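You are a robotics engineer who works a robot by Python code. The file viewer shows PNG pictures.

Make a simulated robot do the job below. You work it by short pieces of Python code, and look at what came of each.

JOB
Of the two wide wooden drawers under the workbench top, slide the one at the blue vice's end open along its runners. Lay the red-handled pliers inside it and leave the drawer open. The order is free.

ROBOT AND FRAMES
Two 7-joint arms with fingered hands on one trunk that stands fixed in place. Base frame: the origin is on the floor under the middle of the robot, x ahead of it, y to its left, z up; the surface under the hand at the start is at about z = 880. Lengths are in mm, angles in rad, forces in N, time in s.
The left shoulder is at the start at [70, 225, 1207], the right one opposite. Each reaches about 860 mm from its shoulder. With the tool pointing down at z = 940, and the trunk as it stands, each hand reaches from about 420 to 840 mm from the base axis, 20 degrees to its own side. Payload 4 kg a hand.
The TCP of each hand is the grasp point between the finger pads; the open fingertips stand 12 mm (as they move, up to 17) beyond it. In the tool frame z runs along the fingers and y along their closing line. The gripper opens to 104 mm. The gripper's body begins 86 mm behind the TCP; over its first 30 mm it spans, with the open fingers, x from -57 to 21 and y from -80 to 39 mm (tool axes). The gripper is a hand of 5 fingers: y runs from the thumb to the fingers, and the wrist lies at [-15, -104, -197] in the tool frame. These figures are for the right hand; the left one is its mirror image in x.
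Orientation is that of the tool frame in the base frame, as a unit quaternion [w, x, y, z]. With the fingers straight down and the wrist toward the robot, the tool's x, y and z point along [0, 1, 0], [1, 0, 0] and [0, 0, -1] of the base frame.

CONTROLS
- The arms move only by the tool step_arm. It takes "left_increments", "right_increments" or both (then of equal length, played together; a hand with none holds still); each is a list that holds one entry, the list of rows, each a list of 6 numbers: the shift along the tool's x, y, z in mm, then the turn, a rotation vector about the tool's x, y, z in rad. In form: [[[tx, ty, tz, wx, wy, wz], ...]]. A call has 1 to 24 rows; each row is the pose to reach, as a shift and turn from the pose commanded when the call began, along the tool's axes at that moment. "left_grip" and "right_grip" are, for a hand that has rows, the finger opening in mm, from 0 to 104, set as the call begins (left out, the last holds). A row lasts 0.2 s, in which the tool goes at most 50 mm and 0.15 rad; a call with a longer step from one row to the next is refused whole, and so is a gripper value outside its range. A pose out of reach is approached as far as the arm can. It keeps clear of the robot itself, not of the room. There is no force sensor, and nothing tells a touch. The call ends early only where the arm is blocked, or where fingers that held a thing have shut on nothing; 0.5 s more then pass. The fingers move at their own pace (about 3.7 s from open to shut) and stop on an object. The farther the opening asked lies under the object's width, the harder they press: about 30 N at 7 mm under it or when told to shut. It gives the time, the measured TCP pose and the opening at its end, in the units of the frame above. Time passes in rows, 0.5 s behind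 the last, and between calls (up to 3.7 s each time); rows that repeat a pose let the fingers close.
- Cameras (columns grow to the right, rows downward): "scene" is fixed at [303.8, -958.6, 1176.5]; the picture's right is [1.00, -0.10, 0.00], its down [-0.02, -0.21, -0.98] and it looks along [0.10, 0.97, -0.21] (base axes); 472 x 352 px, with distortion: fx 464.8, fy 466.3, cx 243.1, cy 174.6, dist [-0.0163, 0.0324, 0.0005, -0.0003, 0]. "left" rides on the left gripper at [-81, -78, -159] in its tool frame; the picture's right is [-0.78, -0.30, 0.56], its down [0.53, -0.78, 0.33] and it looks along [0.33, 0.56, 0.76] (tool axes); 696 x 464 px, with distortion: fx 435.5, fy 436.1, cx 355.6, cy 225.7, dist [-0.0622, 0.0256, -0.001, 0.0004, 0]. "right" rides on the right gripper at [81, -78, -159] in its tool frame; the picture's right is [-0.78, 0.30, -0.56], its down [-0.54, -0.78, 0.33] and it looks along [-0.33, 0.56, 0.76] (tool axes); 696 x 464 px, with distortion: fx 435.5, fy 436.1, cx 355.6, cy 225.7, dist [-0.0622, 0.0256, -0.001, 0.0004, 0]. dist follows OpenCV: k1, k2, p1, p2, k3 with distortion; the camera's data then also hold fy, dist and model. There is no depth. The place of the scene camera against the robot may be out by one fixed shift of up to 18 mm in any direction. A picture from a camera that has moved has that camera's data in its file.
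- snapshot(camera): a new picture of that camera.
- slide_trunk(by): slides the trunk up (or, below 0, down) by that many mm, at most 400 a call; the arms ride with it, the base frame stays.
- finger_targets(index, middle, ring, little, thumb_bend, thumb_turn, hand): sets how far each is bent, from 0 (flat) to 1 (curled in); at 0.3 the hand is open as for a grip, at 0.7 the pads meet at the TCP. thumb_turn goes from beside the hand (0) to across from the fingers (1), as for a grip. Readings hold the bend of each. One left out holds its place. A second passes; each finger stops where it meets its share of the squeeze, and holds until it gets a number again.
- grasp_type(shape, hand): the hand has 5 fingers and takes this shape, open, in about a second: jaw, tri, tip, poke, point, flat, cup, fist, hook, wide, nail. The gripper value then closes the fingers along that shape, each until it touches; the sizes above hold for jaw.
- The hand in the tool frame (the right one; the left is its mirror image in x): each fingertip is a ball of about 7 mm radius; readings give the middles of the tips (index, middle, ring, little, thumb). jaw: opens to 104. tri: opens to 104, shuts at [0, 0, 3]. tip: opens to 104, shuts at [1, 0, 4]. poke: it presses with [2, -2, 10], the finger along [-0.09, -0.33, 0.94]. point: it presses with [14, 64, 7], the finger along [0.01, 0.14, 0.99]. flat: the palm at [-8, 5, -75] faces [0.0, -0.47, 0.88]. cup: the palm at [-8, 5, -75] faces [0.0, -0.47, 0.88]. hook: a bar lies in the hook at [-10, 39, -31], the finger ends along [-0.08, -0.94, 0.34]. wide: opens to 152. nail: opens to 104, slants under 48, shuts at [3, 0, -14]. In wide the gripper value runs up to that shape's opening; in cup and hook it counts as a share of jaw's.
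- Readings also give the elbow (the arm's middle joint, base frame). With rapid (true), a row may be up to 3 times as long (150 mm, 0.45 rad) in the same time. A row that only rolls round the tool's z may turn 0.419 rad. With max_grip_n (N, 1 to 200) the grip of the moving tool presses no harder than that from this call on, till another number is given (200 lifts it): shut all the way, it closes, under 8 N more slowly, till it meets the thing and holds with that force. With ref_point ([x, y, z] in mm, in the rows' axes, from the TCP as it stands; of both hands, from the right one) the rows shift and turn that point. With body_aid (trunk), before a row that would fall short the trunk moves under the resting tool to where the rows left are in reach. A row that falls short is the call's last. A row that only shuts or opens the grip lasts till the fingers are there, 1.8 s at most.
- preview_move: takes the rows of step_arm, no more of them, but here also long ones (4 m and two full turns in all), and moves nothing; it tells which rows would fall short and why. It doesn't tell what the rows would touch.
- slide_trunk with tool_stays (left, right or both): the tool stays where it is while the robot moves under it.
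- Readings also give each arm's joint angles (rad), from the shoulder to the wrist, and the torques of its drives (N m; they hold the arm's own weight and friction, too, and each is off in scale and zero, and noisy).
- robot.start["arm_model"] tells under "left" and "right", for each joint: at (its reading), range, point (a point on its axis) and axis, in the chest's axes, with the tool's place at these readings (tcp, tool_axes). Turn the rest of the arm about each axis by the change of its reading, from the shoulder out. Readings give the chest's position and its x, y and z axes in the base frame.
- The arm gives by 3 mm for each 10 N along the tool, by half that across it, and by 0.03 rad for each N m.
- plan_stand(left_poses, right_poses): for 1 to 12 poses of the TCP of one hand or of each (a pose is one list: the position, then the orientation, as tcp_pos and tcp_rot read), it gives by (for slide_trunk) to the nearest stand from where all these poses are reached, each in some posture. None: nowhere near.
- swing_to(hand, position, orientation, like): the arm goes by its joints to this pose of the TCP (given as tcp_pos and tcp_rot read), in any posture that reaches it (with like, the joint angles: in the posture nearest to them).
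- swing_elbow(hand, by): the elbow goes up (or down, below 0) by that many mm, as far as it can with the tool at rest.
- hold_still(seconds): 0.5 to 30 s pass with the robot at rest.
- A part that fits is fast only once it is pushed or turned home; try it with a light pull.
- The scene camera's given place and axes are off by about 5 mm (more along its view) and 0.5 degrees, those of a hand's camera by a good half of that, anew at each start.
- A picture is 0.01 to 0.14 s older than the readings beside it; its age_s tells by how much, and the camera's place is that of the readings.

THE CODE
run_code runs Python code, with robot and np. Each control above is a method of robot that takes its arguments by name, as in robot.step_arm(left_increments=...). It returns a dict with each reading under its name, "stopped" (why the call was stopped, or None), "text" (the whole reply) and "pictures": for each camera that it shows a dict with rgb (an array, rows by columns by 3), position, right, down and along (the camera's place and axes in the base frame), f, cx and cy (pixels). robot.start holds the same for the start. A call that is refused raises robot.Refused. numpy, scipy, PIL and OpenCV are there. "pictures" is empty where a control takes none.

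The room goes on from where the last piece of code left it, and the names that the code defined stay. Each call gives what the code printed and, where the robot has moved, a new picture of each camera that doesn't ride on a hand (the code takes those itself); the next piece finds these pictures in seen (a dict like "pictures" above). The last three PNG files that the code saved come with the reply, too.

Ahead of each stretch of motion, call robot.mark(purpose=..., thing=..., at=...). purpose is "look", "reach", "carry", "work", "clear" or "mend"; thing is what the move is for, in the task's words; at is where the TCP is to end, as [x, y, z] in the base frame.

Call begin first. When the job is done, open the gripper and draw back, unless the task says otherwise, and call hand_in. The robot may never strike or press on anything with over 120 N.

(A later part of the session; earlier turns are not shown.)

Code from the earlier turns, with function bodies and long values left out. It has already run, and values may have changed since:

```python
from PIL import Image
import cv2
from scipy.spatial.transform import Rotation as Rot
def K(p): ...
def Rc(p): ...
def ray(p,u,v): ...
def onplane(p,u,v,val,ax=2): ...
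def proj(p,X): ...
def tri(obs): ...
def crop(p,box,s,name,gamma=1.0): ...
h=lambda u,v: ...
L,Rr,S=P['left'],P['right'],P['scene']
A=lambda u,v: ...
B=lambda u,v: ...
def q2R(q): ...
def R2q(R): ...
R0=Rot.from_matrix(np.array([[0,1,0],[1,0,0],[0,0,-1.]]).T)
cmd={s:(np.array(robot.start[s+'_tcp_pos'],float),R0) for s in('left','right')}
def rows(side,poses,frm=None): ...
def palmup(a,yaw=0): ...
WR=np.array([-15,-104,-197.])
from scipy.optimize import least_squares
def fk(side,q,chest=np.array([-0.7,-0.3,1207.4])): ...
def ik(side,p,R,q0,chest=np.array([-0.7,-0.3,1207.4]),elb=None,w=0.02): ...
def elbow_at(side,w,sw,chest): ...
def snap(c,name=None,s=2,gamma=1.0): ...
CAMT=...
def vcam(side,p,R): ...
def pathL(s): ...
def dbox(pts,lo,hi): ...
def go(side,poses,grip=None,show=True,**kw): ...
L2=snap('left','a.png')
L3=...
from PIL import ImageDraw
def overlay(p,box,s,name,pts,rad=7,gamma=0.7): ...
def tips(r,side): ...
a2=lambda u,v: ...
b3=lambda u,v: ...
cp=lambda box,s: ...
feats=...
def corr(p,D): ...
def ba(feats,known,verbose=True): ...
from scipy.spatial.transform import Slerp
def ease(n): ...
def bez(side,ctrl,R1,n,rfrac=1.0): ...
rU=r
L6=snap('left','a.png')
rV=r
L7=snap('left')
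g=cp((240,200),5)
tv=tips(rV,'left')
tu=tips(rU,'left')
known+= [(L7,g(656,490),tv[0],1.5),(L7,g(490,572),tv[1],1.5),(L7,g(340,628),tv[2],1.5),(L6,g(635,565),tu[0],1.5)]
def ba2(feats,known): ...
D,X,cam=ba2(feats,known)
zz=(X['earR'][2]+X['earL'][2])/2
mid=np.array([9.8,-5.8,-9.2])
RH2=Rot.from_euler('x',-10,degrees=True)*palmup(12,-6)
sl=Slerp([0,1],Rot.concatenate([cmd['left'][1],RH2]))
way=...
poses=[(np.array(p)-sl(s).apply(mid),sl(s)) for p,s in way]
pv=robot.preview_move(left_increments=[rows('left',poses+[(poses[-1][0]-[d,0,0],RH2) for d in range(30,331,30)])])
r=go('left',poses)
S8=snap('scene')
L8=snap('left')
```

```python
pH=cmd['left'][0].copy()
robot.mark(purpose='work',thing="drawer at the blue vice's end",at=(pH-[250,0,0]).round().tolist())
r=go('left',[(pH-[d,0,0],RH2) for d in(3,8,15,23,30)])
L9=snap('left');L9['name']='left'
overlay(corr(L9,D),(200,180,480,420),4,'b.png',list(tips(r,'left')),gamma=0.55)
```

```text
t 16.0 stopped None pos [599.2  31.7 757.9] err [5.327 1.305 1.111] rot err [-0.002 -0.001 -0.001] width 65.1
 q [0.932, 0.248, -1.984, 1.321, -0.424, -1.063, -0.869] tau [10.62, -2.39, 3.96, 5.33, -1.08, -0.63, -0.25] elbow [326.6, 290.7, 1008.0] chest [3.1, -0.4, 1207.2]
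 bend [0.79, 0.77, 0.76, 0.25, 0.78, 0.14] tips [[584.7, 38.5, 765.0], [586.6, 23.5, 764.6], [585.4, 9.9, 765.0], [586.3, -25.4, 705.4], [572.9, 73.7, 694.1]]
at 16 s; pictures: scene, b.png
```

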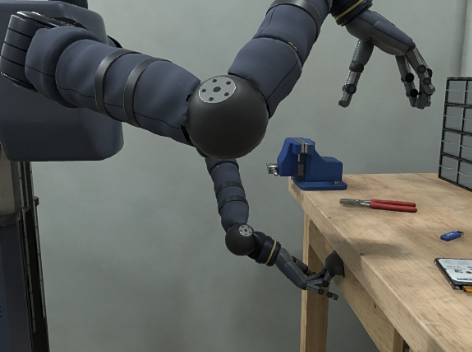

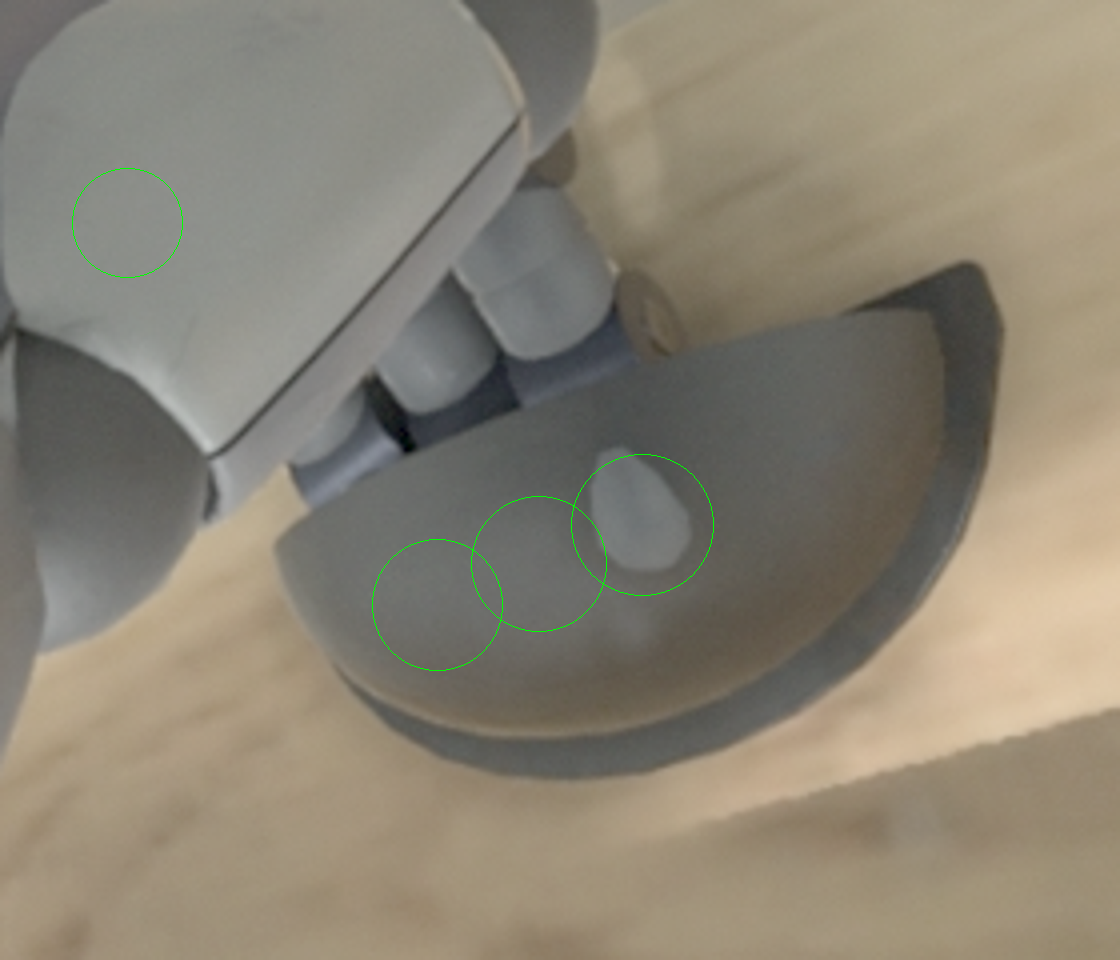

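```python
r=go('left',[(pH-[d,0,0],RH2) for d in(40,55,73,92,111,130,148,164,178,190,200)])
L10=snap('left','b.png');L10['name']='left'
R10=snap('right','a.png');R10['name']='right'
```

```text
t 18.7 stopped None pos [429.3  32.  756.9] err [5.427 1.605 0.111] rot err [ 0.004 -0.003  0.   ] width 65.9
 q [0.759, 0.316, -2.096, 1.703, -0.585, -1.492, -0.918] tau [6.25, -3.52, 3.19, 8.35, -1.98, -0.78, -0.33] elbow [283.7, 310.3, 967.3] chest [2.5, 0.7, 1206.8]
 bend [0.79, 0.77, 0.75, 0.25, 0.78, 0.14] tips [[416.0, 38.7, 765.1], [417.4, 24.6, 762.8], [418.2, 8.1, 765.6], [416.5, -24.8, 704.0], [403.1, 74.4, 693.3]]
at 19 s; pictures: scene, b.png, a.png
```

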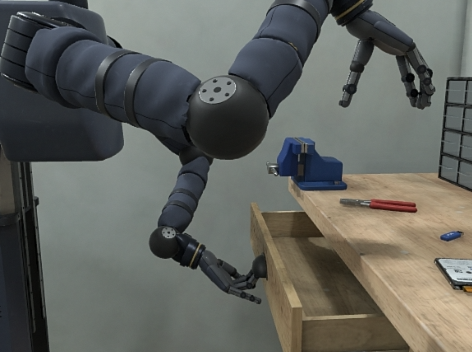

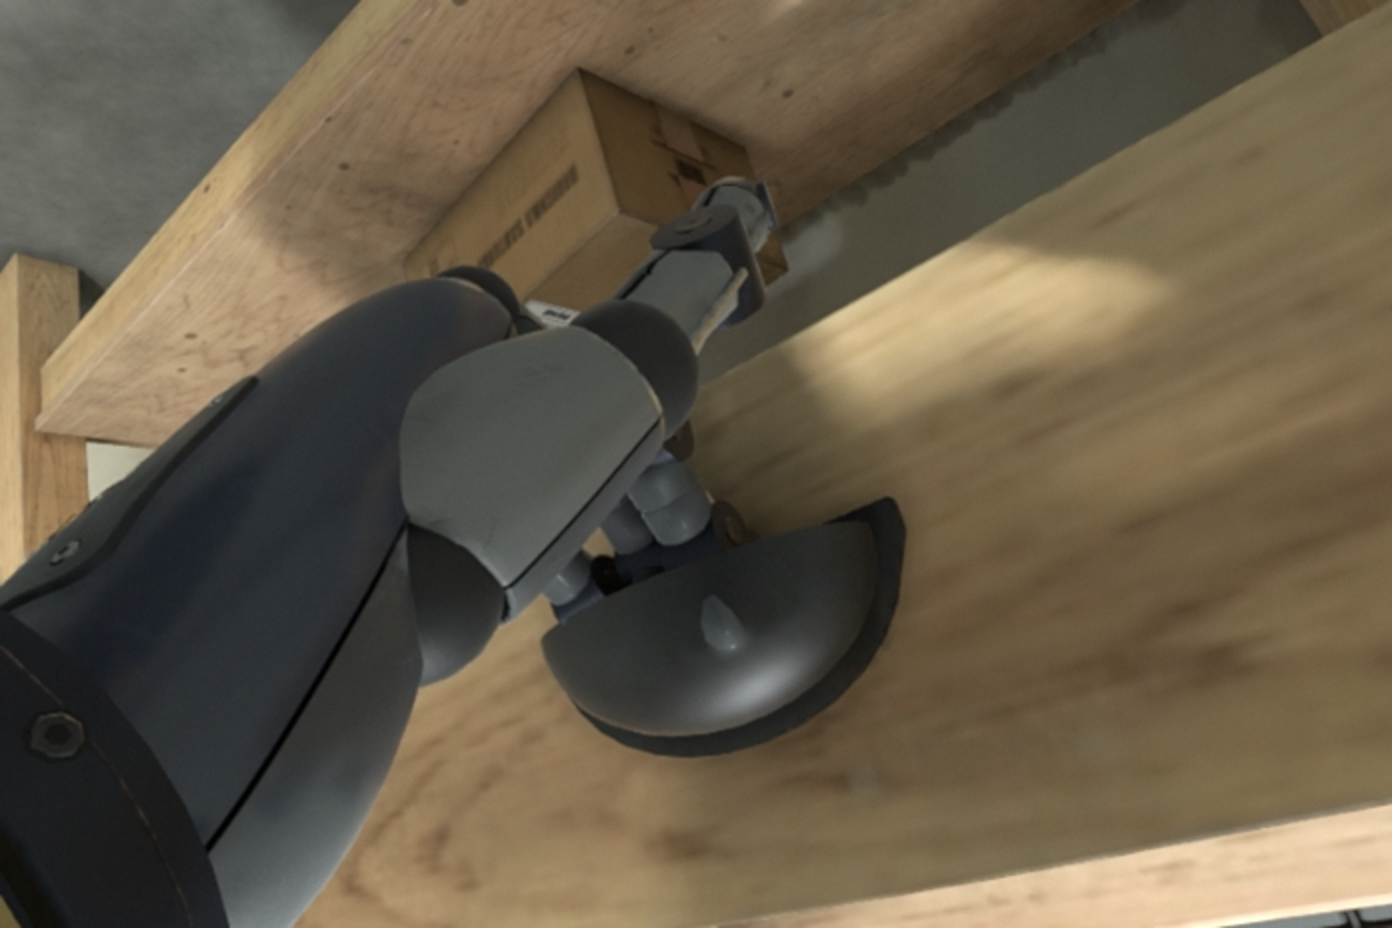

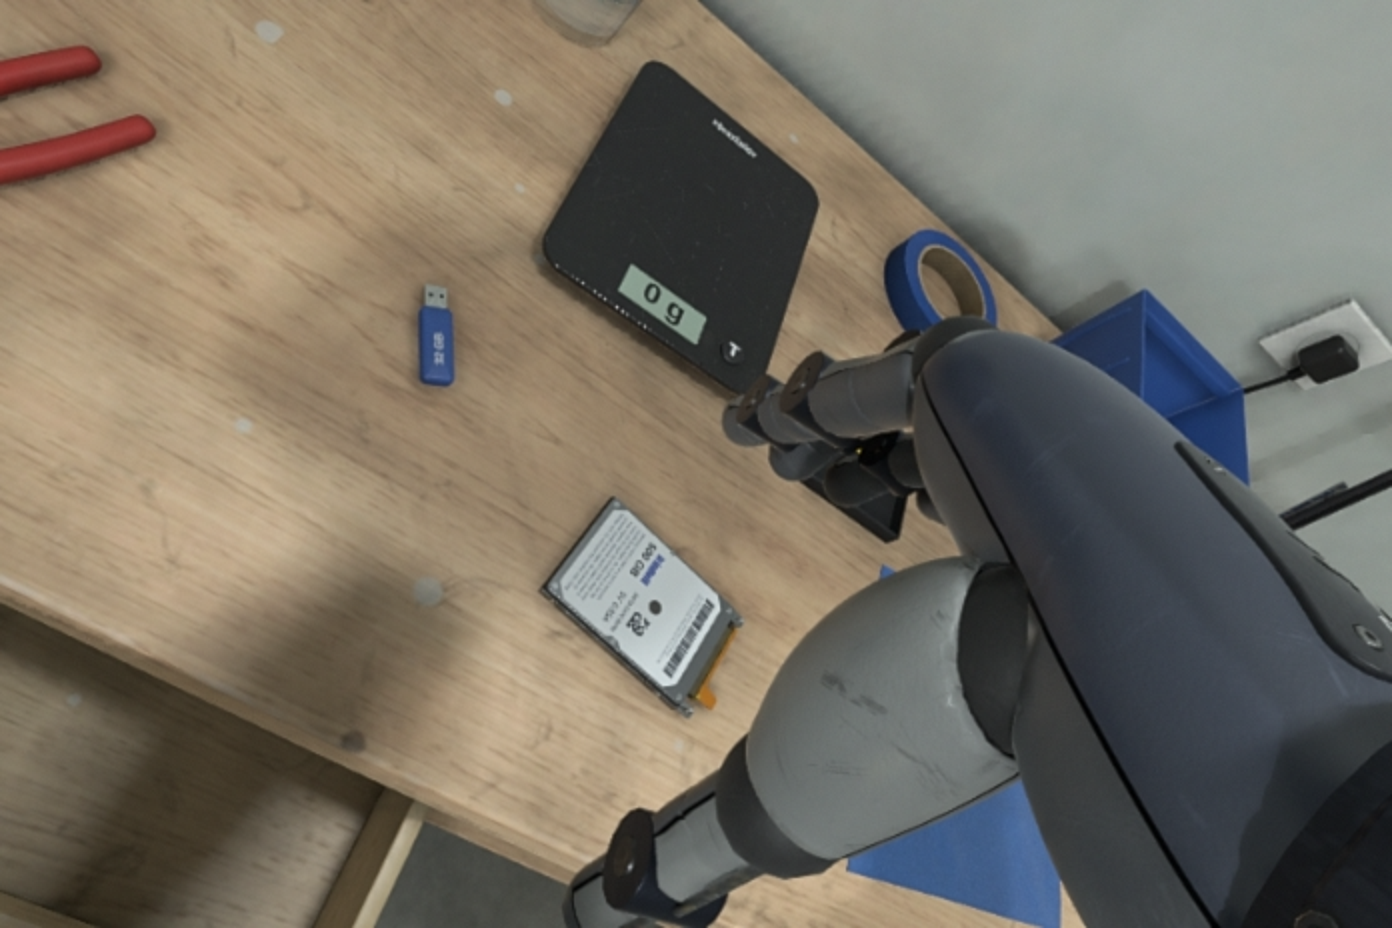

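```python
robot.mark(purpose='work',thing="drawer at the blue vice's end",at=(pH-[284,0,0]).round().tolist())
for d0 in(200,228,256):
    r=go('left',[(pH-[d0+d,0,0],RH2) for d in(14,28)])
    lag=r['left_tcp_pos'][0]-cmd['left'][0][0]
    if r['stopped'] or lag>8.5 or lag<2: break
rP=r
L11=snap('left','b.png',1);L11['name']='left'
R11=snap('right','a.png');R11['name']='right'
S11=snap('scene');S11['name']='scene';crop(S11,(100,170,420,352),4,'c.png',0.7)
```

```text
t 19.6 stopped None pos [403.4  31.2 759.5] err [7.527 0.805 2.711] rot err [ 0.002 -0.003 -0.002] width 63.1
 q [0.719, 0.316, -2.112, 1.742, -0.623, -1.552, -0.93] tau [3.53, -2.9, 1.14, 7.43, -0.62, 0.2, -0.22] elbow [272.5, 309.9, 956.5] chest [1.3, -0.9, 1205.8]
 bend [0.79, 0.77, 0.75, 0.25, 0.78, 0.14] tips [[390.3, 38.8, 764.7], [392.6, 23.3, 765.3], [392.3, 7.7, 766.0], [390.5, -25.7, 706.7], [377.3, 73.5, 695.8]]
t 20.5 stopped None pos [372.8  31.3 758.1] err [4.927 0.905 1.311] rot err [ 0.001 -0.004 -0.001] width 63.8
 q [0.684, 0.304, -2.15, 1.768, -0.654, -1.621, -0.927] tau [4.65, -2.53, 1.41, 8.11, -0.94, 0.2, -0.31] elbow [264.4, 308.4, 955.1] chest [1.3, -0.7, 1206.1]
 bend [0.79, 0.76, 0.74, 0.25, 0.78, 0.14] tips [[360.3, 39.0, 763.4], [361.5, 22.9, 762.0], [361.0, 6.9, 758.8], [360.0, -25.6, 705.4], [346.7, 73.5, 694.3]]
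t 21.4 stopped None pos [345.1  30.4 756.7] err [ 5.227  0.005 -0.089] rot err [ 0.002 -0.003  0.002] width 65.6
 q [0.597, 0.316, -2.122, 1.782, -0.73, -1.649, -0.969] tau [3.97, -2.04, 1.35, 8.44, -1.74, -0.27, -0.33] elbow [241.2, 311.5, 937.4] chest [1.6, -1.2, 1206.2]
 bend [0.79, 0.77, 0.76, 0.25, 0.78, 0.14] tips [[330.9, 37.8, 765.7], [332.7, 22.2, 762.0], [331.7, 6.9, 764.0], [332.4, -26.5, 704.0], [318.8, 72.6, 693.0]]
at 21 s; pictures: scene, b.png, a.png, c.png
```

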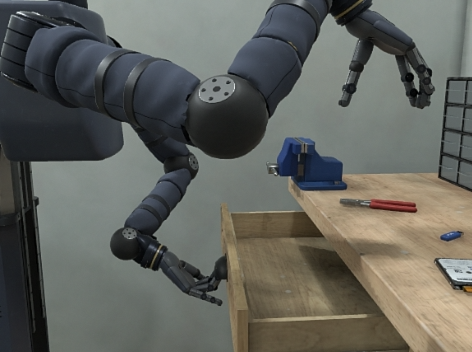

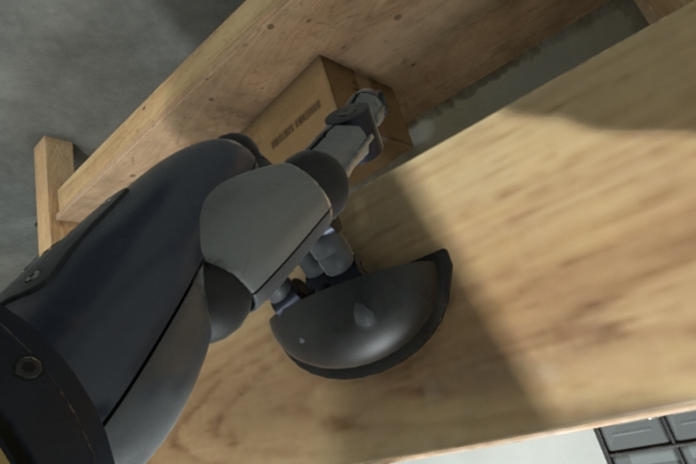

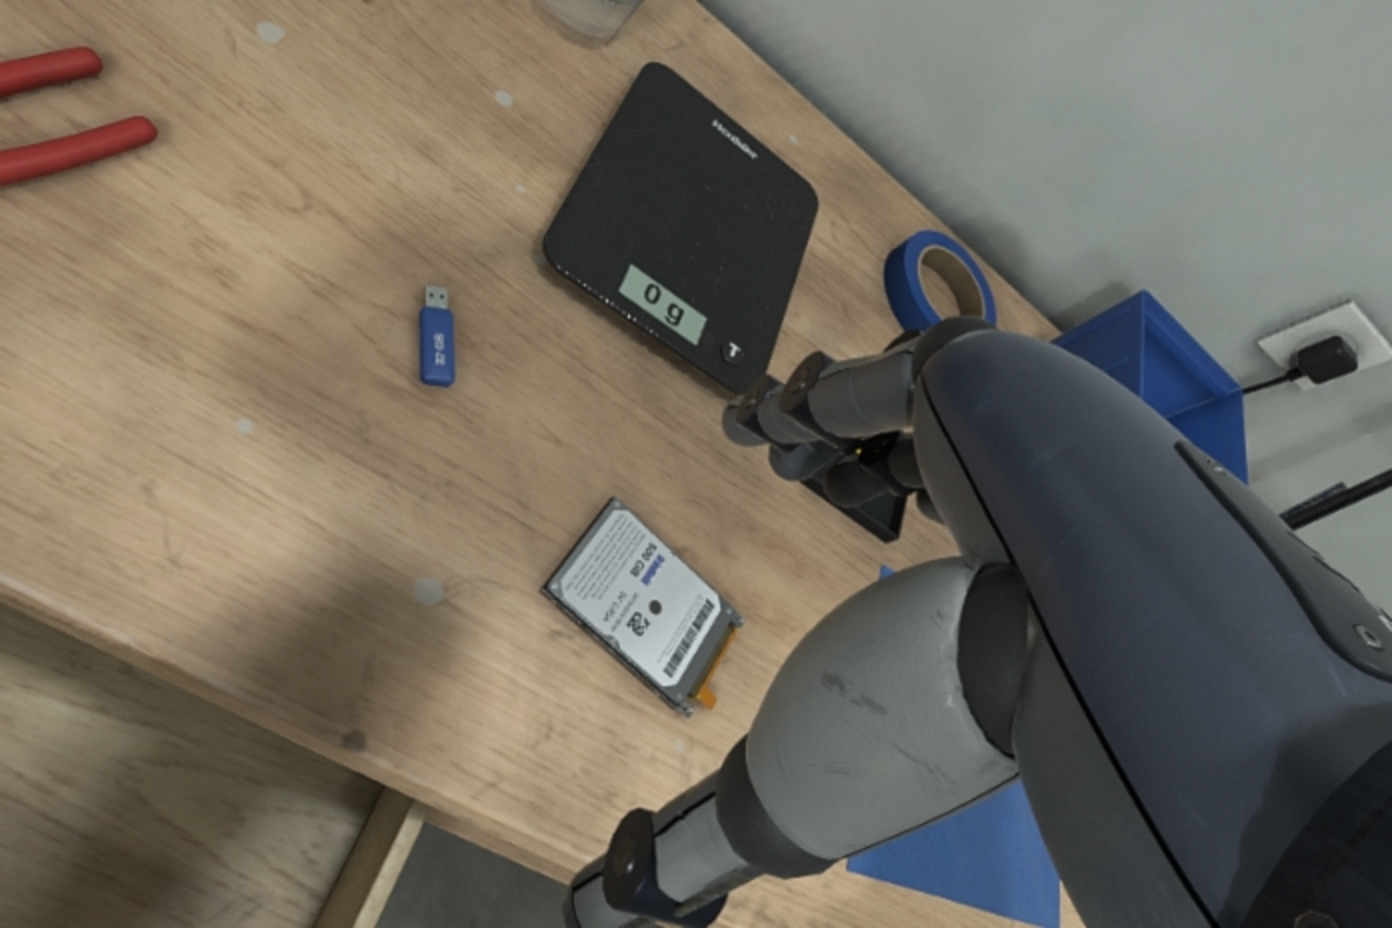

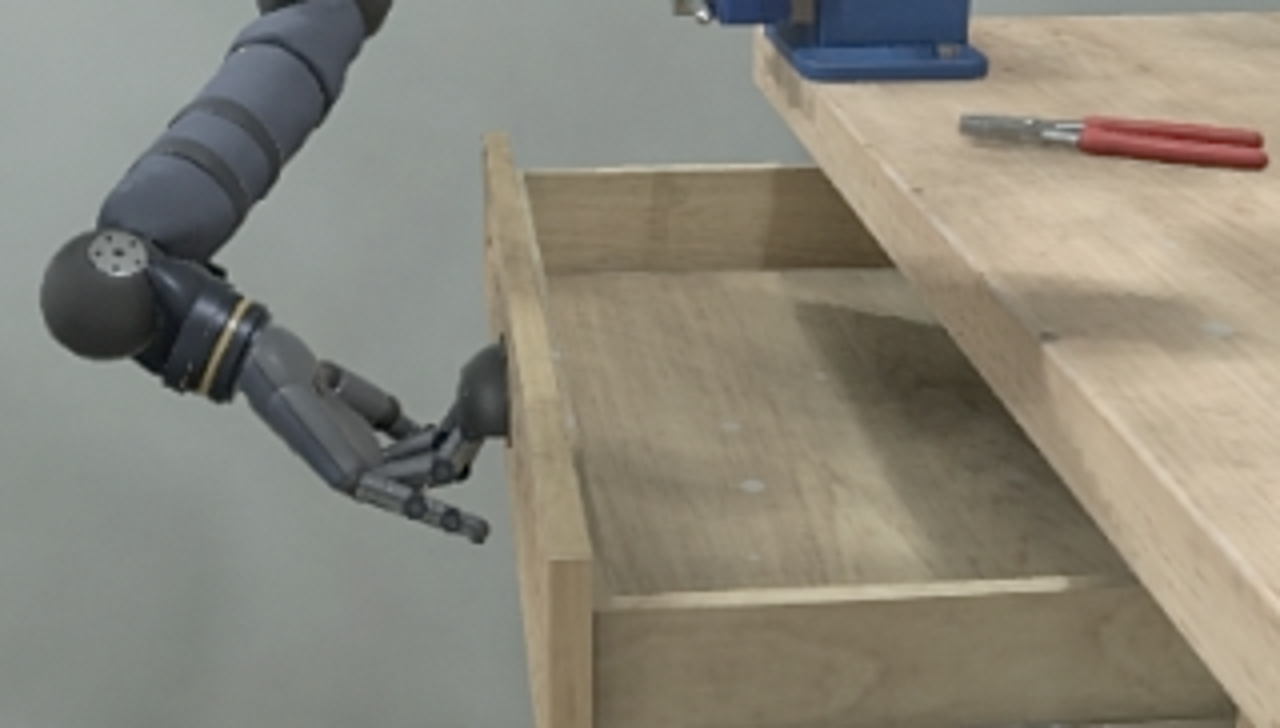

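```python
c4=cp((100,170),4);Sc=corr(S11,D)
print('front top far',onplane(Sc,*c4(484,135),824.5),onplane(Sc,*c4(506,133),824.5),'near',onplane(Sc,*c4(551,560),824.5),onplane(Sc,*c4(591,558),824.5))
for y in(300,310,320):print('floor',onplane(Sc,*c4(700,270),y,1),'wall top',onplane(Sc,*c4(700,171),y,1))
def ortho(p,c,ex,ey,w,hh,s,name,grid=10,pts=()):
    U,V=np.meshgrid((np.arange(int(w*s))+.5)/s-w/2,hh/2-(np.arange(int(hh*s))+.5)/s)
    W=np.array(c)+U[...,None]*np.array(ex)+V[...,None]*np.array(ey)
    uv=proj(p,W.reshape(-1,3)).reshape(*U.shape,2).astype(np.float32)
    im=Image.fromarray(cv2.remap(p['rgb'],uv[...,0],uv[...,1],cv2.INTER_CUBIC));d=ImageDraw.Draw(im,'RGBA')
    for u in range(-int(w/2/grid)*grid,int(w/2)+1,grid):d.line([(u+w/2)*s,0,(u+w/2)*s,hh*s],fill=(0,0,255,160 if u==0 else 50));d.text(((u+w/2)*s+2,2),str(u),fill=(0,0,0))
    for v in range(-int(hh/2/grid)*grid,int(hh/2)+1,grid):d.line([0,(hh/2-v)*s,w*s,(hh/2-v)*s],fill=(0,0,255,160 if v==0 else 50));d.text((2,(hh/2-v)*s+2),str(v),fill=(0,0,0))
    for X_ in pts:
        u=((X_-np.array(c))@np.array(ex)+w/2)*s;v=(hh/2-(X_-np.array(c))@np.array(ey))*s;d.ellipse([u-7*s,v-7*s,u+7*s,v+7*s],outline=(0,255,0))
    im.save(name)
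hm=(X['h1']+X['h2'])/2;ex=hm-X['pltip'];ex[2]=0;ex/=np.linalg.norm(ex);ey=np.cross([0,0,1],ex)
pc=X['pltip']+ex*85;pc[2]=885
print(pc,ex,np.degrees(np.arctan2(ex[1],ex[0])))
ortho(corr(L,D),pc,ex,ey,220,110,6,'a.png')
crop(S11,(330,185,430,225),12,'b.png',0.8)
```

```text
front top far [352.472 328.929 824.5  ] [368.29  332.749 824.5  ] near [ 350.369 -286.775  824.5  ] [ 365.9   -286.668  824.5  ]
floor [503.761 300.    729.312] wall top [502.773 300.    802.346]
floor [505.411 310.    725.722] wall top [504.416 310.    799.343]
floor [507.062 320.    722.131] wall top [506.058 320.    796.339]
[705.519  69.017 885.   ] [ 0.928 -0.372  0.   ] -21.86084113210741
at 21 s; pictures: a.png, b.png
```

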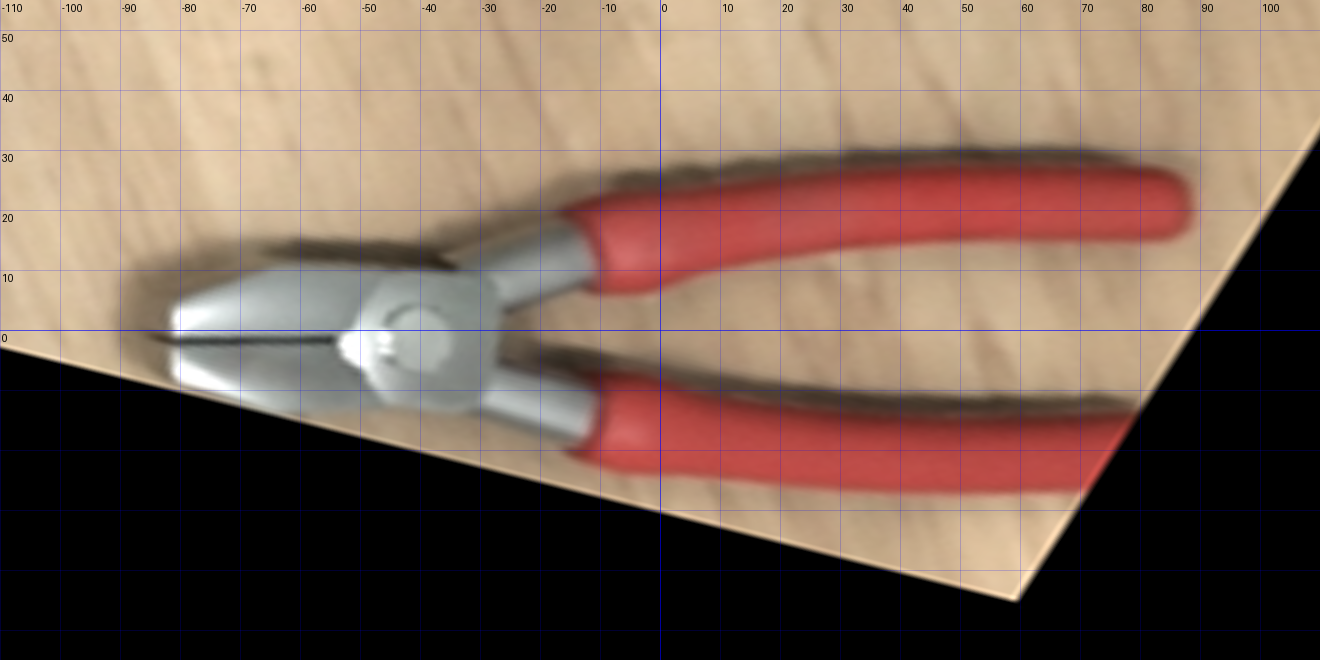

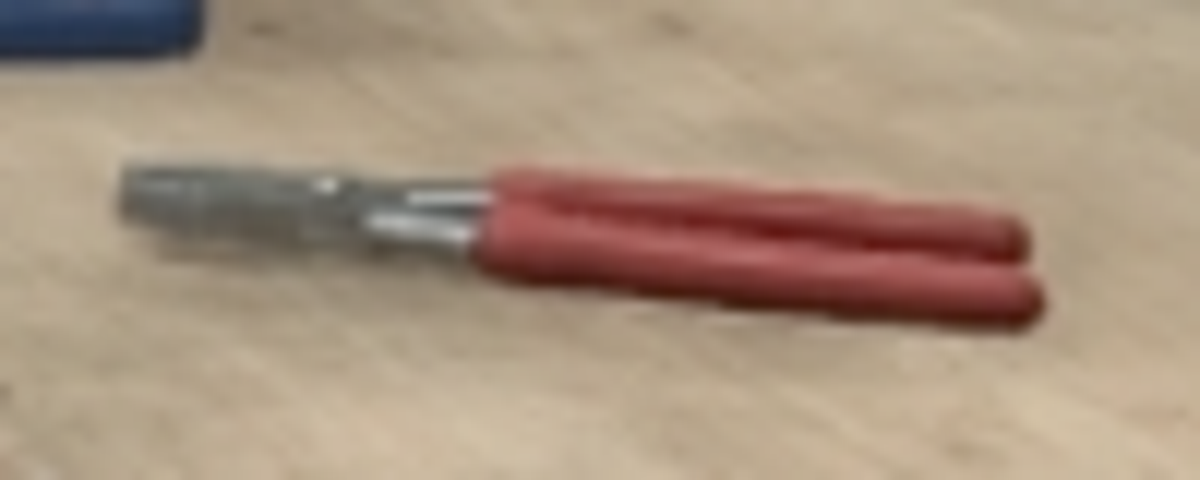

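```python
pL=cmd['left'][0]
outL=[(pL+d,RH2) for d in([6,0,-2],[8,0,-14],[7,0,-30],[-5,6,-44],[-24,26,-52],[-38,60,-55],[-46,100,-55],[-50,135,-55],[-52,160,-55],[-52,170,-55])]
print(robot.preview_move(left_increments=[rows('left',outL)])['text'])
def down(yaw,tilt=0,tx=0): return Rot.from_euler('z',yaw,degrees=True)*R0*Rot.from_euler('y',-tilt,degrees=True)*Rot.from_euler('x',tx,degrees=True)
pg=np.array([*(pc+ex*1)[:2],893.])
for yaw,tilt in((68,4),(64,6),(64,8),(64,10)):
    R=down(yaw,tilt);w=pg+R.apply(WR)
    print(yaw,tilt,w.round(),[round(np.linalg.norm(w-[69,-225,1207+dz])) for dz in(0,-100)],robot.plan_stand(right_poses=[[*pg,*R2q(R)],[*(pg+[0,0,70]),*R2q(R)],[465,-60,740,*R2q(down(20,tilt))]])['text'])
    print('  ',robot.preview_move(right_increments=[rows('right',[(pg+[-20,-10,80],R),(pg,R),(pg+[-10,0,60],R),(np.array([465,-60,950]),down(20,tilt)),(np.array([465,-60,740]),down(20,tilt))])])['text'][:260])
```

```text
every row is in reach
left fingertips at the last pose, as now bent (base frame): [[274.0, 208.0, 712.0], [276.0, 192.0, 708.0], [274.0, 176.0, 710.0], [274.0, 143.0, 650.0], [262.0, 242.0, 639.0]]
68 4 [ 669.  -28. 1091.] [642, 631] by: None
   every row is in reach
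right fingertips at the last pose, as now bent (base frame): [[518.0, -35.0, 737.0], [524.0, -51.0, 737.0], [530.0, -67.0, 743.0], [533.0, -80.0, 763.0], [410.0, -81.0, 739.0]]
64 6 [ 656.  -22. 1090.] [632, 621] by: None
   every row is in reach
right fingertips at the last pose, as now bent (base frame): [[518.0, -36.0, 737.0], [525.0, -51.0, 738.0], [530.0, -67.0, 744.0], [533.0, -80.0, 764.0], [410.0, -81.0, 739.0]]
64 8 [ 650.  -19. 1090.] [627, 616] by: None
   every row is in reach
right fingertips at the last pose, as now bent (base frame): [[518.0, -36.0, 737.0], [525.0, -51.0, 738.0], [530.0, -67.0, 744.0], [532.0, -79.0, 765.0], [410.0, -81.0, 739.0]]
64 10 [ 643.  -16. 1090.] [622, 611] by: None
   every row is in reach
right fingertips at the last pose, as now bent (base frame): [[518.0, -36.0, 737.0], [525.0, -51.0, 739.0], [530.0, -66.0, 745.0], [532.0, -78.0, 767.0], [410.0, -81.0, 739.0]]
at 21 s; pictures: scene
```

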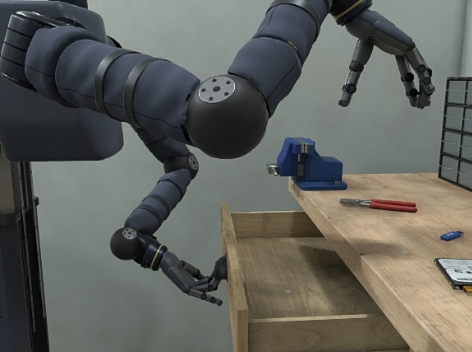

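```python
robot.mark(purpose='clear',thing="drawer at the blue vice's end",at=outL[-1][0].round().tolist())
r=go('left',outL)
L12=snap('left','b.png',1);L12['name']='left'
for yaw,tilt in((64,8),(64,12),(60,12),(60,16),(60,20)):
    print(yaw,tilt,robot.plan_stand(right_poses=[[*pg,*R2q(down(yaw,tilt))]])['text'])
for ext in(5,10,15,20,30):
    print(ext,robot.preview_move(right_increments=[rows('right',[(pg+[-20,-10,80],down(64,6)),(pg+[ext*.955,ext*.3,0],down(64,6))])])['text'][:200].split('\n')[0])
```

```text
t 23.9 stopped None pos [287.1 199.6 702. ] err [-0.773 -0.795  0.211] rot err [ 0.     0.003 -0.003] width 64.7
 q [0.41, 0.73, -2.136, 1.728, -1.105, -1.48, -0.695] tau [2.69, 4.84, 0.85, 5.52, -0.76, -0.8, -0.33] elbow [159.3, 431.8, 968.8] chest [-0.5, -0.6, 1208.2]
 bend [0.79, 0.77, 0.75, 0.25, 0.78, 0.14] tips [[273.6, 207.6, 708.1], [276.2, 191.8, 707.8], [276.1, 176.1, 708.1], [273.9, 142.7, 649.4], [260.6, 241.8, 638.4]]
64 8 by: None
64 12 by: -100.0
60 12 by: -100.0
60 16 by: -100.0
60 20 by: -100.0
5 every row is in reach
10 every row is in reach
15 right hand would fall short: row 2 (row 2: the arm is stretched; short by 6.0 mm and 0.0 rad; the last pose is in reach with the trunk moved by -50.0 mm; with body_aid the robot looks for a place from
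20 right hand would fall short: row 2 (row 2: the arm is stretched; short by 13.0 mm and 0.0 rad; the last pose is in reach with the trunk moved by -100.0 mm; with body_aid the robot looks for a place fr
30 right hand would fall short: row 2 (row 2: the arm is stretched; short by 27.0 mm and 0.0 rad; no clear posture reaches the last pose from here; it does with the tool turned by [0.175, -0.489, 0.035]
at 24 s; pictures: scene, b.png
```

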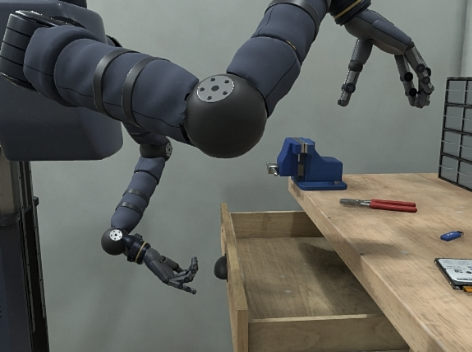

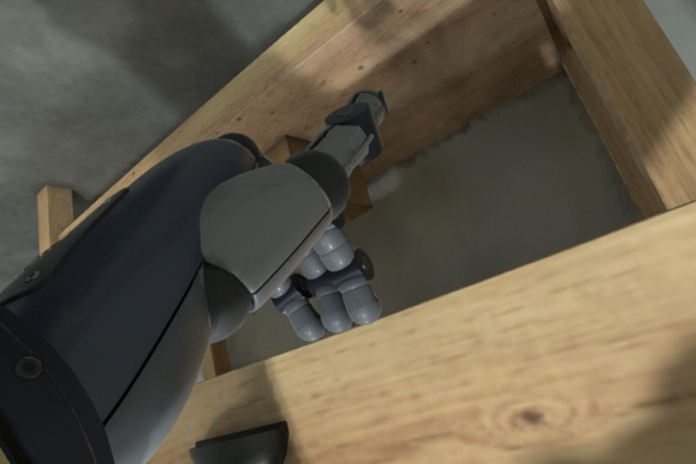

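```python
RG=down(65,6)
ph=pg+[-8,-5,60]
robot.mark(purpose='reach',thing='red-handled pliers',at=ph.round().tolist())
r=robot.slide_trunk(by=-80)
print(r['stopped'],r['right_tcp_pos'],r['left_tcp_pos'],r['chest position'])
for s in cmd: cmd[s]=(cmd[s][0]+[0,0,-80],cmd[s][1])
r=robot.grasp_type(shape='tri',hand='right')
print(r['right_tcp_pos'],r['right_bend'],r['right_fingertips'])
path=bez('right',[[625,-90,1050],[680,35,1020],ph],RG,14,0.95)
print(robot.preview_move(right_increments=[rows('right',path)])['text'])
r=go('right',path[:8],grip=74)
R13=snap('right','a.png');R13['name']='right';r13=r
r=go('right',path[8:])
R14=snap('right','b.png');R14['name']='right';r14=r
print(r['right_fingertips'])
```

```text
None [580.7, -227.9, 1061.8] [286.4, 200.0, 622.7] [0.9, 0.0, 1127.9]
[581.2, -229.3, 1060.7] [0.31, 0.3, 0.93, 0.92, 0.3, 0.97] [[9.2, 58.5, 3.1], [-9.2, 58.9, 3.4], [-25.0, -7.4, -52.1], [-36.9, -10.1, -55.3], [0.5, -59.3, 1.9]]
every row is in reach
right fingertips at the last pose, as now bent (base frame): [[715.0, 119.0, 950.0], [732.0, 113.0, 951.0], [713.0, 48.0, 1008.0], [721.0, 41.0, 1013.0], [674.0, 9.0, 952.0]]
t 28.5 stopped None pos [ 662.6  -14.9 1017.8] err [ 1.033 -2.64   0.785] rot err [-0.005  0.001 -0.001] width 75.3
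 q [1.347, 0.211, -0.878, 1.272, 0.972, -1.447, 0.094] tau [17.53, -0.6, 4.52, 3.33, 0.03, 0.69, 0.1] elbow [390.0, -278.5, 1066.6] chest [1.0, -0.5, 1127.4]
 bend [0.42, 0.41, 0.95, 0.96, 0.41, 0.99] tips [[690.0, 20.2, 1014.3], [701.8, 6.6, 1014.7], [670.3, -36.5, 1074.2], [677.1, -44.2, 1082.3], [628.8, -43.5, 1014.7]]
t 30.2 stopped None pos [698.6  63.3 952.7] err [ 0.153 -0.345 -0.3  ] rot err [-0.002 -0.001  0.   ] width 75.3
 q [1.403, -0.037, -0.97, 0.731, 1.22, -1.213, -0.541] tau [18.56, -1.1, 3.71, 3.71, 0.32, 0.53, 0.05] elbow [396.5, -195.0, 1087.7] chest [0.0, -0.4, 1126.0]
 bend [0.42, 0.41, 0.95, 0.96, 0.41, 0.99] tips [[709.4, 106.5, 948.4], [725.7, 98.9, 949.5], [712.9, 48.2, 1009.9], [721.9, 44.1, 1018.4], [679.5, 23.3, 950.1]]
[[8.9, 43.7, 3.3], [-9.1, 43.7, 4.2], [-25.3, -7.7, -54.8], [-36.1, -7.6, -62.2], [0.7, -44.3, 2.6]]
at 30 s; pictures: scene, a.png, b.png
```

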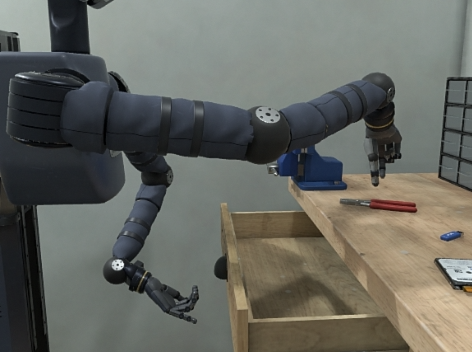

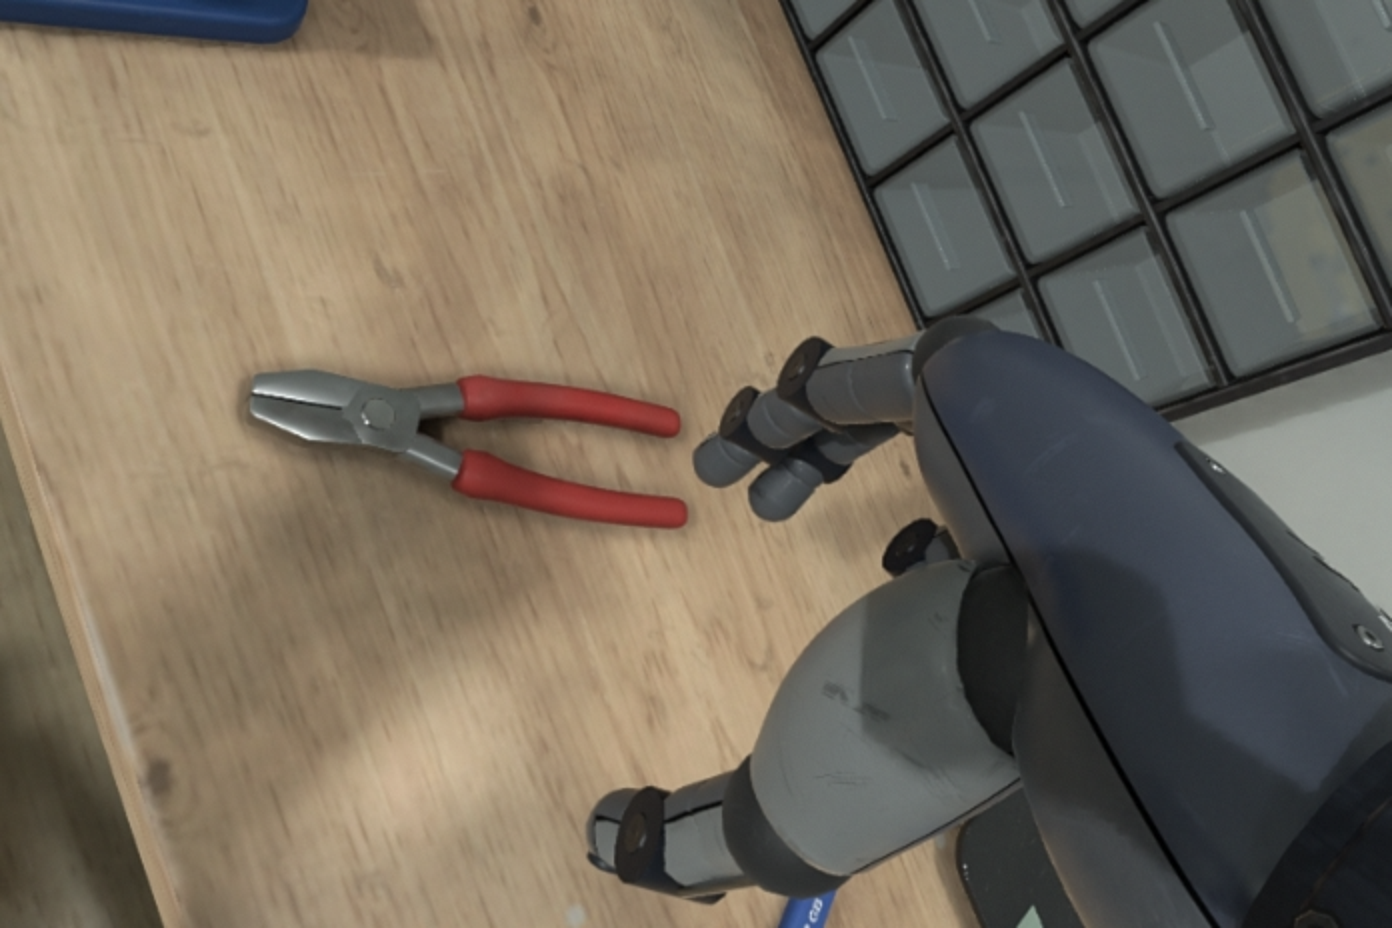

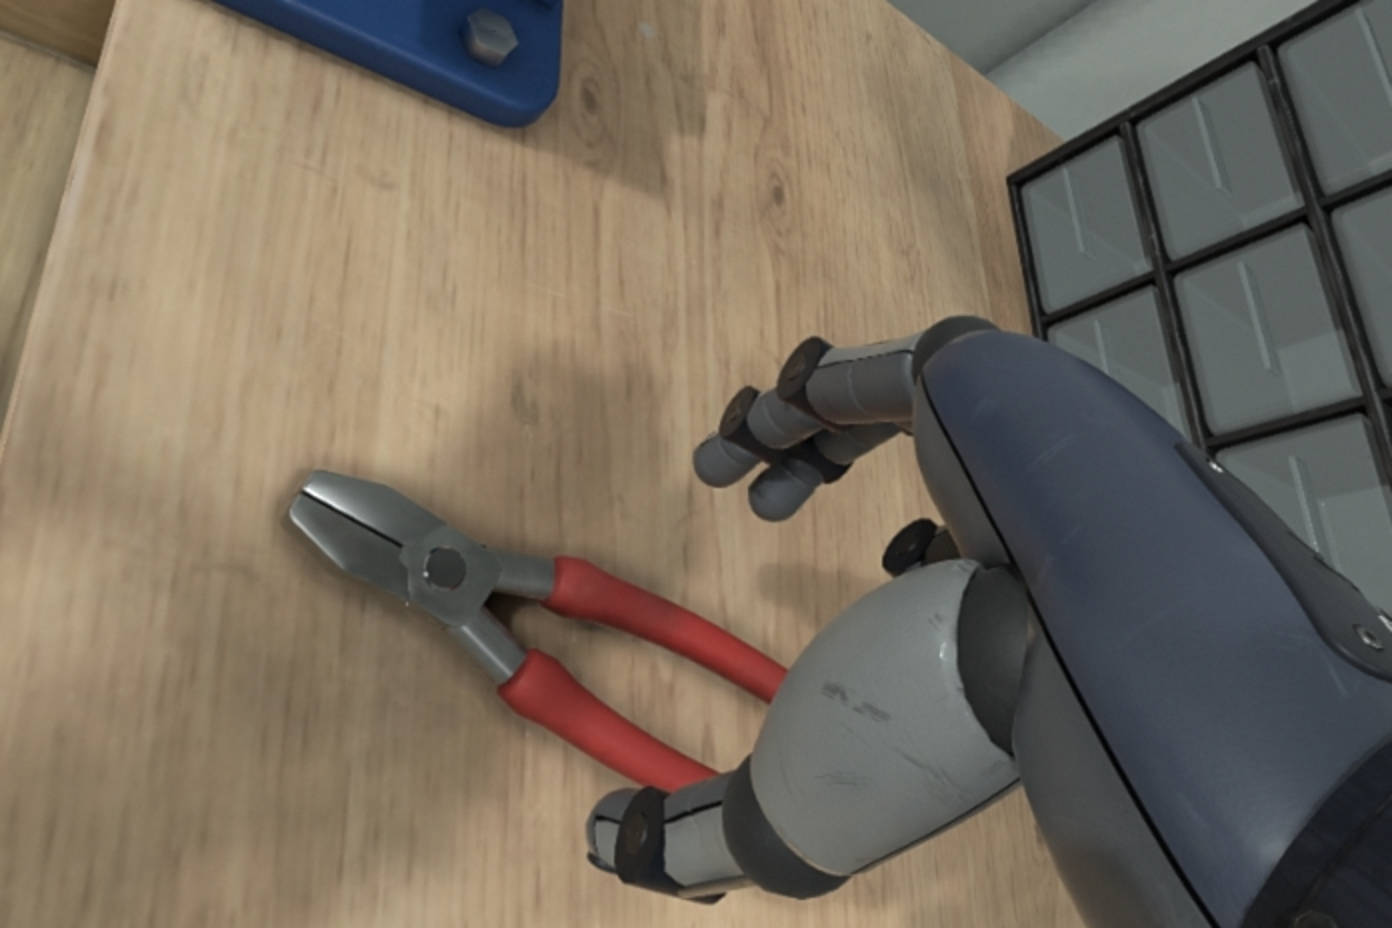

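```python
t14=tips(r14,'right')
known+=[(R14,h(718,462),t14[0],1.0),(R14,h(773,496),t14[1],1.0)]
feats['pivot']=[(L,h(1346,189)),(R13,h(377,414)),(R14,h(445,568))]
feats['k1']=[(L,h(1199,240)),(R13,h(386,272)),(R14,h(523,402))]
feats['k2']=[(L,h(900,243)),(R13,h(535,16)),(R14,h(779,195))]
feats['k3']=[(L,h(968,353)),(R14,h(591,99))]
feats['bolt']=[(L,h(1025,386)),(R14,h(491,31))]
feats['dot']=[(Rr,h(245,425)),(R13,h(575,914))]
feats['org'].append((R14,h(1007,178)))
feats['h1'].append((R13,h(669,423)));feats['h2'].append((R13,h(674,513)))
feats['slit']=[(R13,h(252,393)),(R14,h(302,491))]
D,X,cam=ba2(feats,known)
pc2=pc.copy();pc2[2]=885
ortho(cam(R14),pc2,ex,ey,220,130,5,'a.png',pts=[t-np.array(r14['right_tcp_pos'])+pg for t in t14[[0,1,4]]])
ortho(cam(R13),pc2,ex,ey,220,130,5,'b.png')
```

```text
{'left': array([-1.085,  4.636,  0.526, -0.   ,  0.002,  0.003]), 'right': array([-0.493, -3.786, -0.341,  0.002, -0.005,  0.002]), 'scene': array([-5.916, -0.954, 13.166,  0.001, -0.007, -0.001])}
earR [620.4 -27.7 750.6] [[0.1, 0.0], [-0.3, -0.2], [-0.1, 0.2], [0.2, 0.1]]
earL [618.8  74.1 751.1] [[-0.1, -0.2], [0.1, 0.1], [-0.1, -0.0], [0.1, -0.0]]
knot [ 626.8 -207.7  773.6] [[0.2, 0.1], [-0.3, 0.1]]
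corner [622.8 334.  707.5] [[-0.0, 0.1], [-0.1, 0.4]]
pltip [625.5 100.2 889.3] [[-0.5, -0.3], [-0.3, 0.2], [-0.4, -1.2]]
org [1012.5  367.9  878.8] [[-0.1, -0.2], [-0.1, 0.2], [-0.1, -0.5], [0.0, 0.1]]
ball [495.4 244.9 925.7] [[0.2, 0.1], [0.2, -0.2], [0.7, 0.6]]
h1 [788.5  56.7 885.2] [[-0.1, -0.8], [0.0, 0.1], [0.0, 0.4], [-0.5, -0.3]]
h2 [773.2  18.6 885.1] [[-0.1, -0.2], [0.1, 0.1], [0.0, 0.2]]
earL2 [619.3  74.2 758.8] [[-0.3, -0.0], [0.2, -0.2], [-0.0, 0.0], [-0.0, 0.0]]
spot [618.7  42.5 801. ] [[0.6, 0.4], [-0.4, -0.1]]
pivot [663.2  84.3 892.7] [[0.2, 0.2], [0.5, -0.3], [-0.3, 0.1]]
k1 [691.  141.7 878.4] [[0.5, 0.7], [0.0, -0.1], [0.4, 0.0]]
k2 [810.  268.4 877.9] [[-0.2, -0.3], [-0.4, 0.1], [0.1, -0.0]]
k3 [713.1 270.1 877.8] [[-0.2, -0.2], [-0.2, 0.0]]
bolt [662.2 254.  901. ] [[0.1, 0.1], [0.1, -0.0]]
dot [ 674.2 -100.   875.8] [[0.0, -0.1], [-0.1, 0.0]]
slit [626.3  98.6 893.5] [[-0.1, -0.1], [0.0, 0.1]]
at 30 s; pictures: a.png, b.png
```

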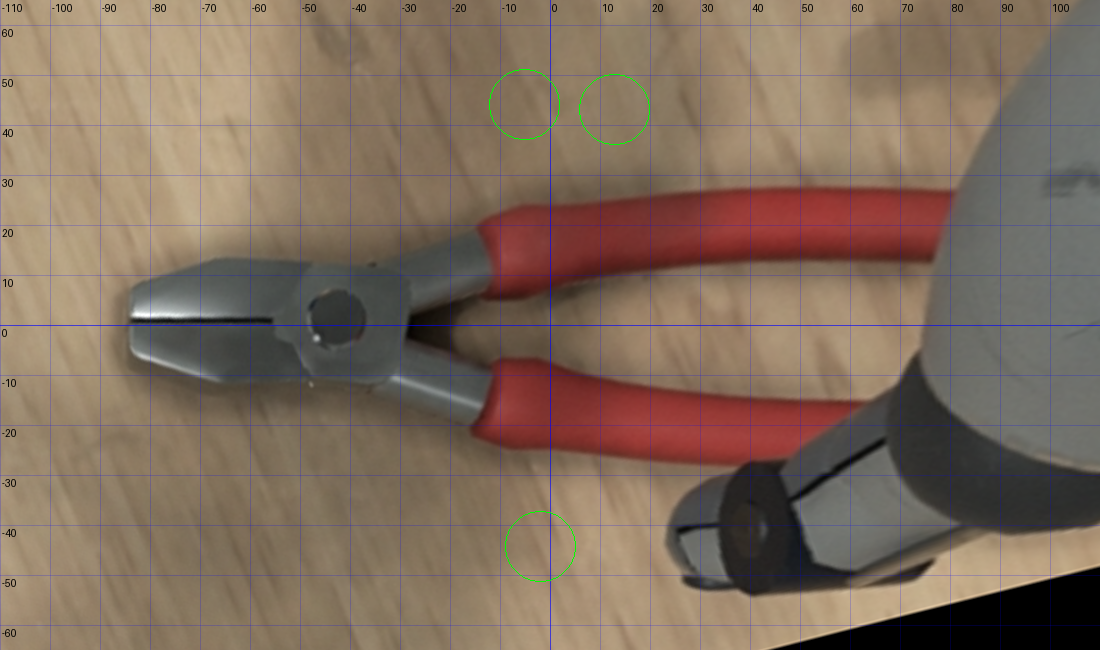

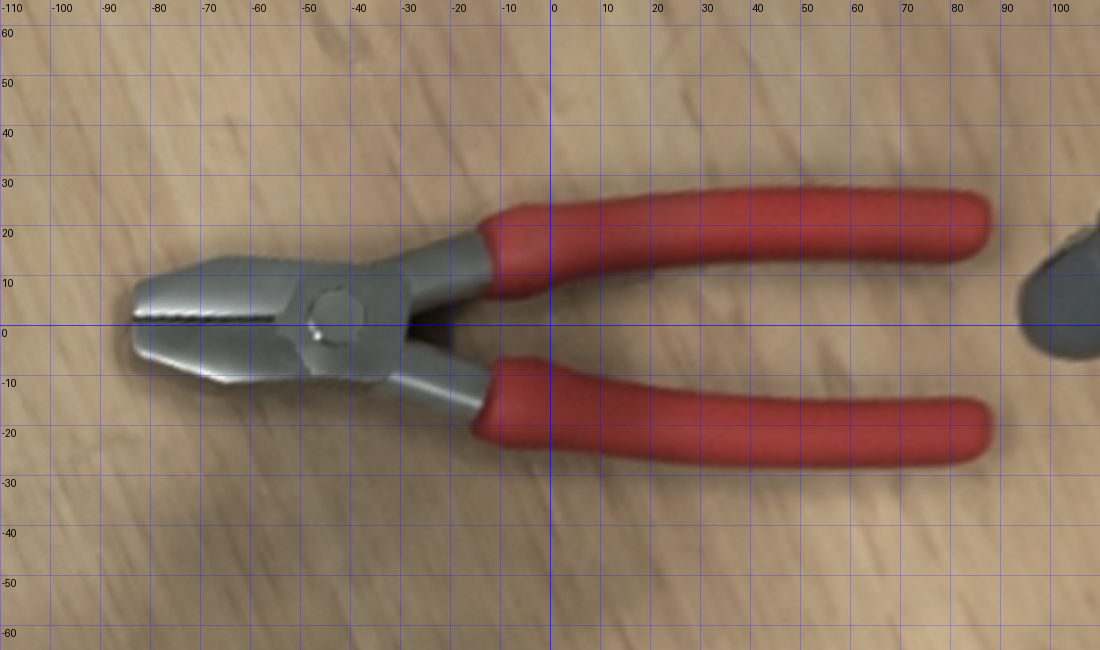

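```python
RG=down(66.5,7,-1)
pg=np.array([*(pc+ex*5-ey*0.3)[:2],889.5])
path=bez('right',[pg+[-2,0,40],pg+[0,0,15],pg],RG,6,0.7)
print(robot.preview_move(right_increments=[rows('right',path)])['text'])
robot.mark(purpose='reach',thing='red-handled pliers',at=pg.round().tolist())
r=go('right',path,grip=64);r15=r
R15=snap('right','a.png');R15['name']='right'
ortho(corr(R15,D),pc2,ex,ey,220,130,5,'b.png',pts=tips(r,'right')[[0,1,4]])
S15=snap('scene');S15['name']='scene';crop(S15,(330,155,430,225),10,'c.png',0.7)
```

```text
every row is in reach
right fingertips at the last pose, as now bent (base frame): [[720.0, 110.0, 886.0], [736.0, 103.0, 888.0], [724.0, 52.0, 948.0], [733.0, 47.0, 956.0], [693.0, 25.0, 886.0]]
t 31.7 stopped None pos [711.   65.4 892.8] err [ 0.952 -1.477  3.3  ] rot err [-0.001 -0.003 -0.001] width 63.2
 q [1.414, -0.035, -1.279, 0.616, 1.518, -0.991, -0.661] tau [16.67, -2.0, 2.05, 1.98, 0.21, 0.4, 0.04] elbow [394.7, -194.2, 1081.9] chest [0.5, -0.9, 1127.6]
 bend [0.45, 0.46, 0.95, 0.96, 0.47, 0.99] tips [[718.7, 104.8, 888.1], [734.9, 97.5, 891.1], [724.5, 50.6, 951.3], [733.5, 45.5, 958.8], [695.9, 28.9, 889.2]]
at 32 s; pictures: scene, a.png, b.png, c.png
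```

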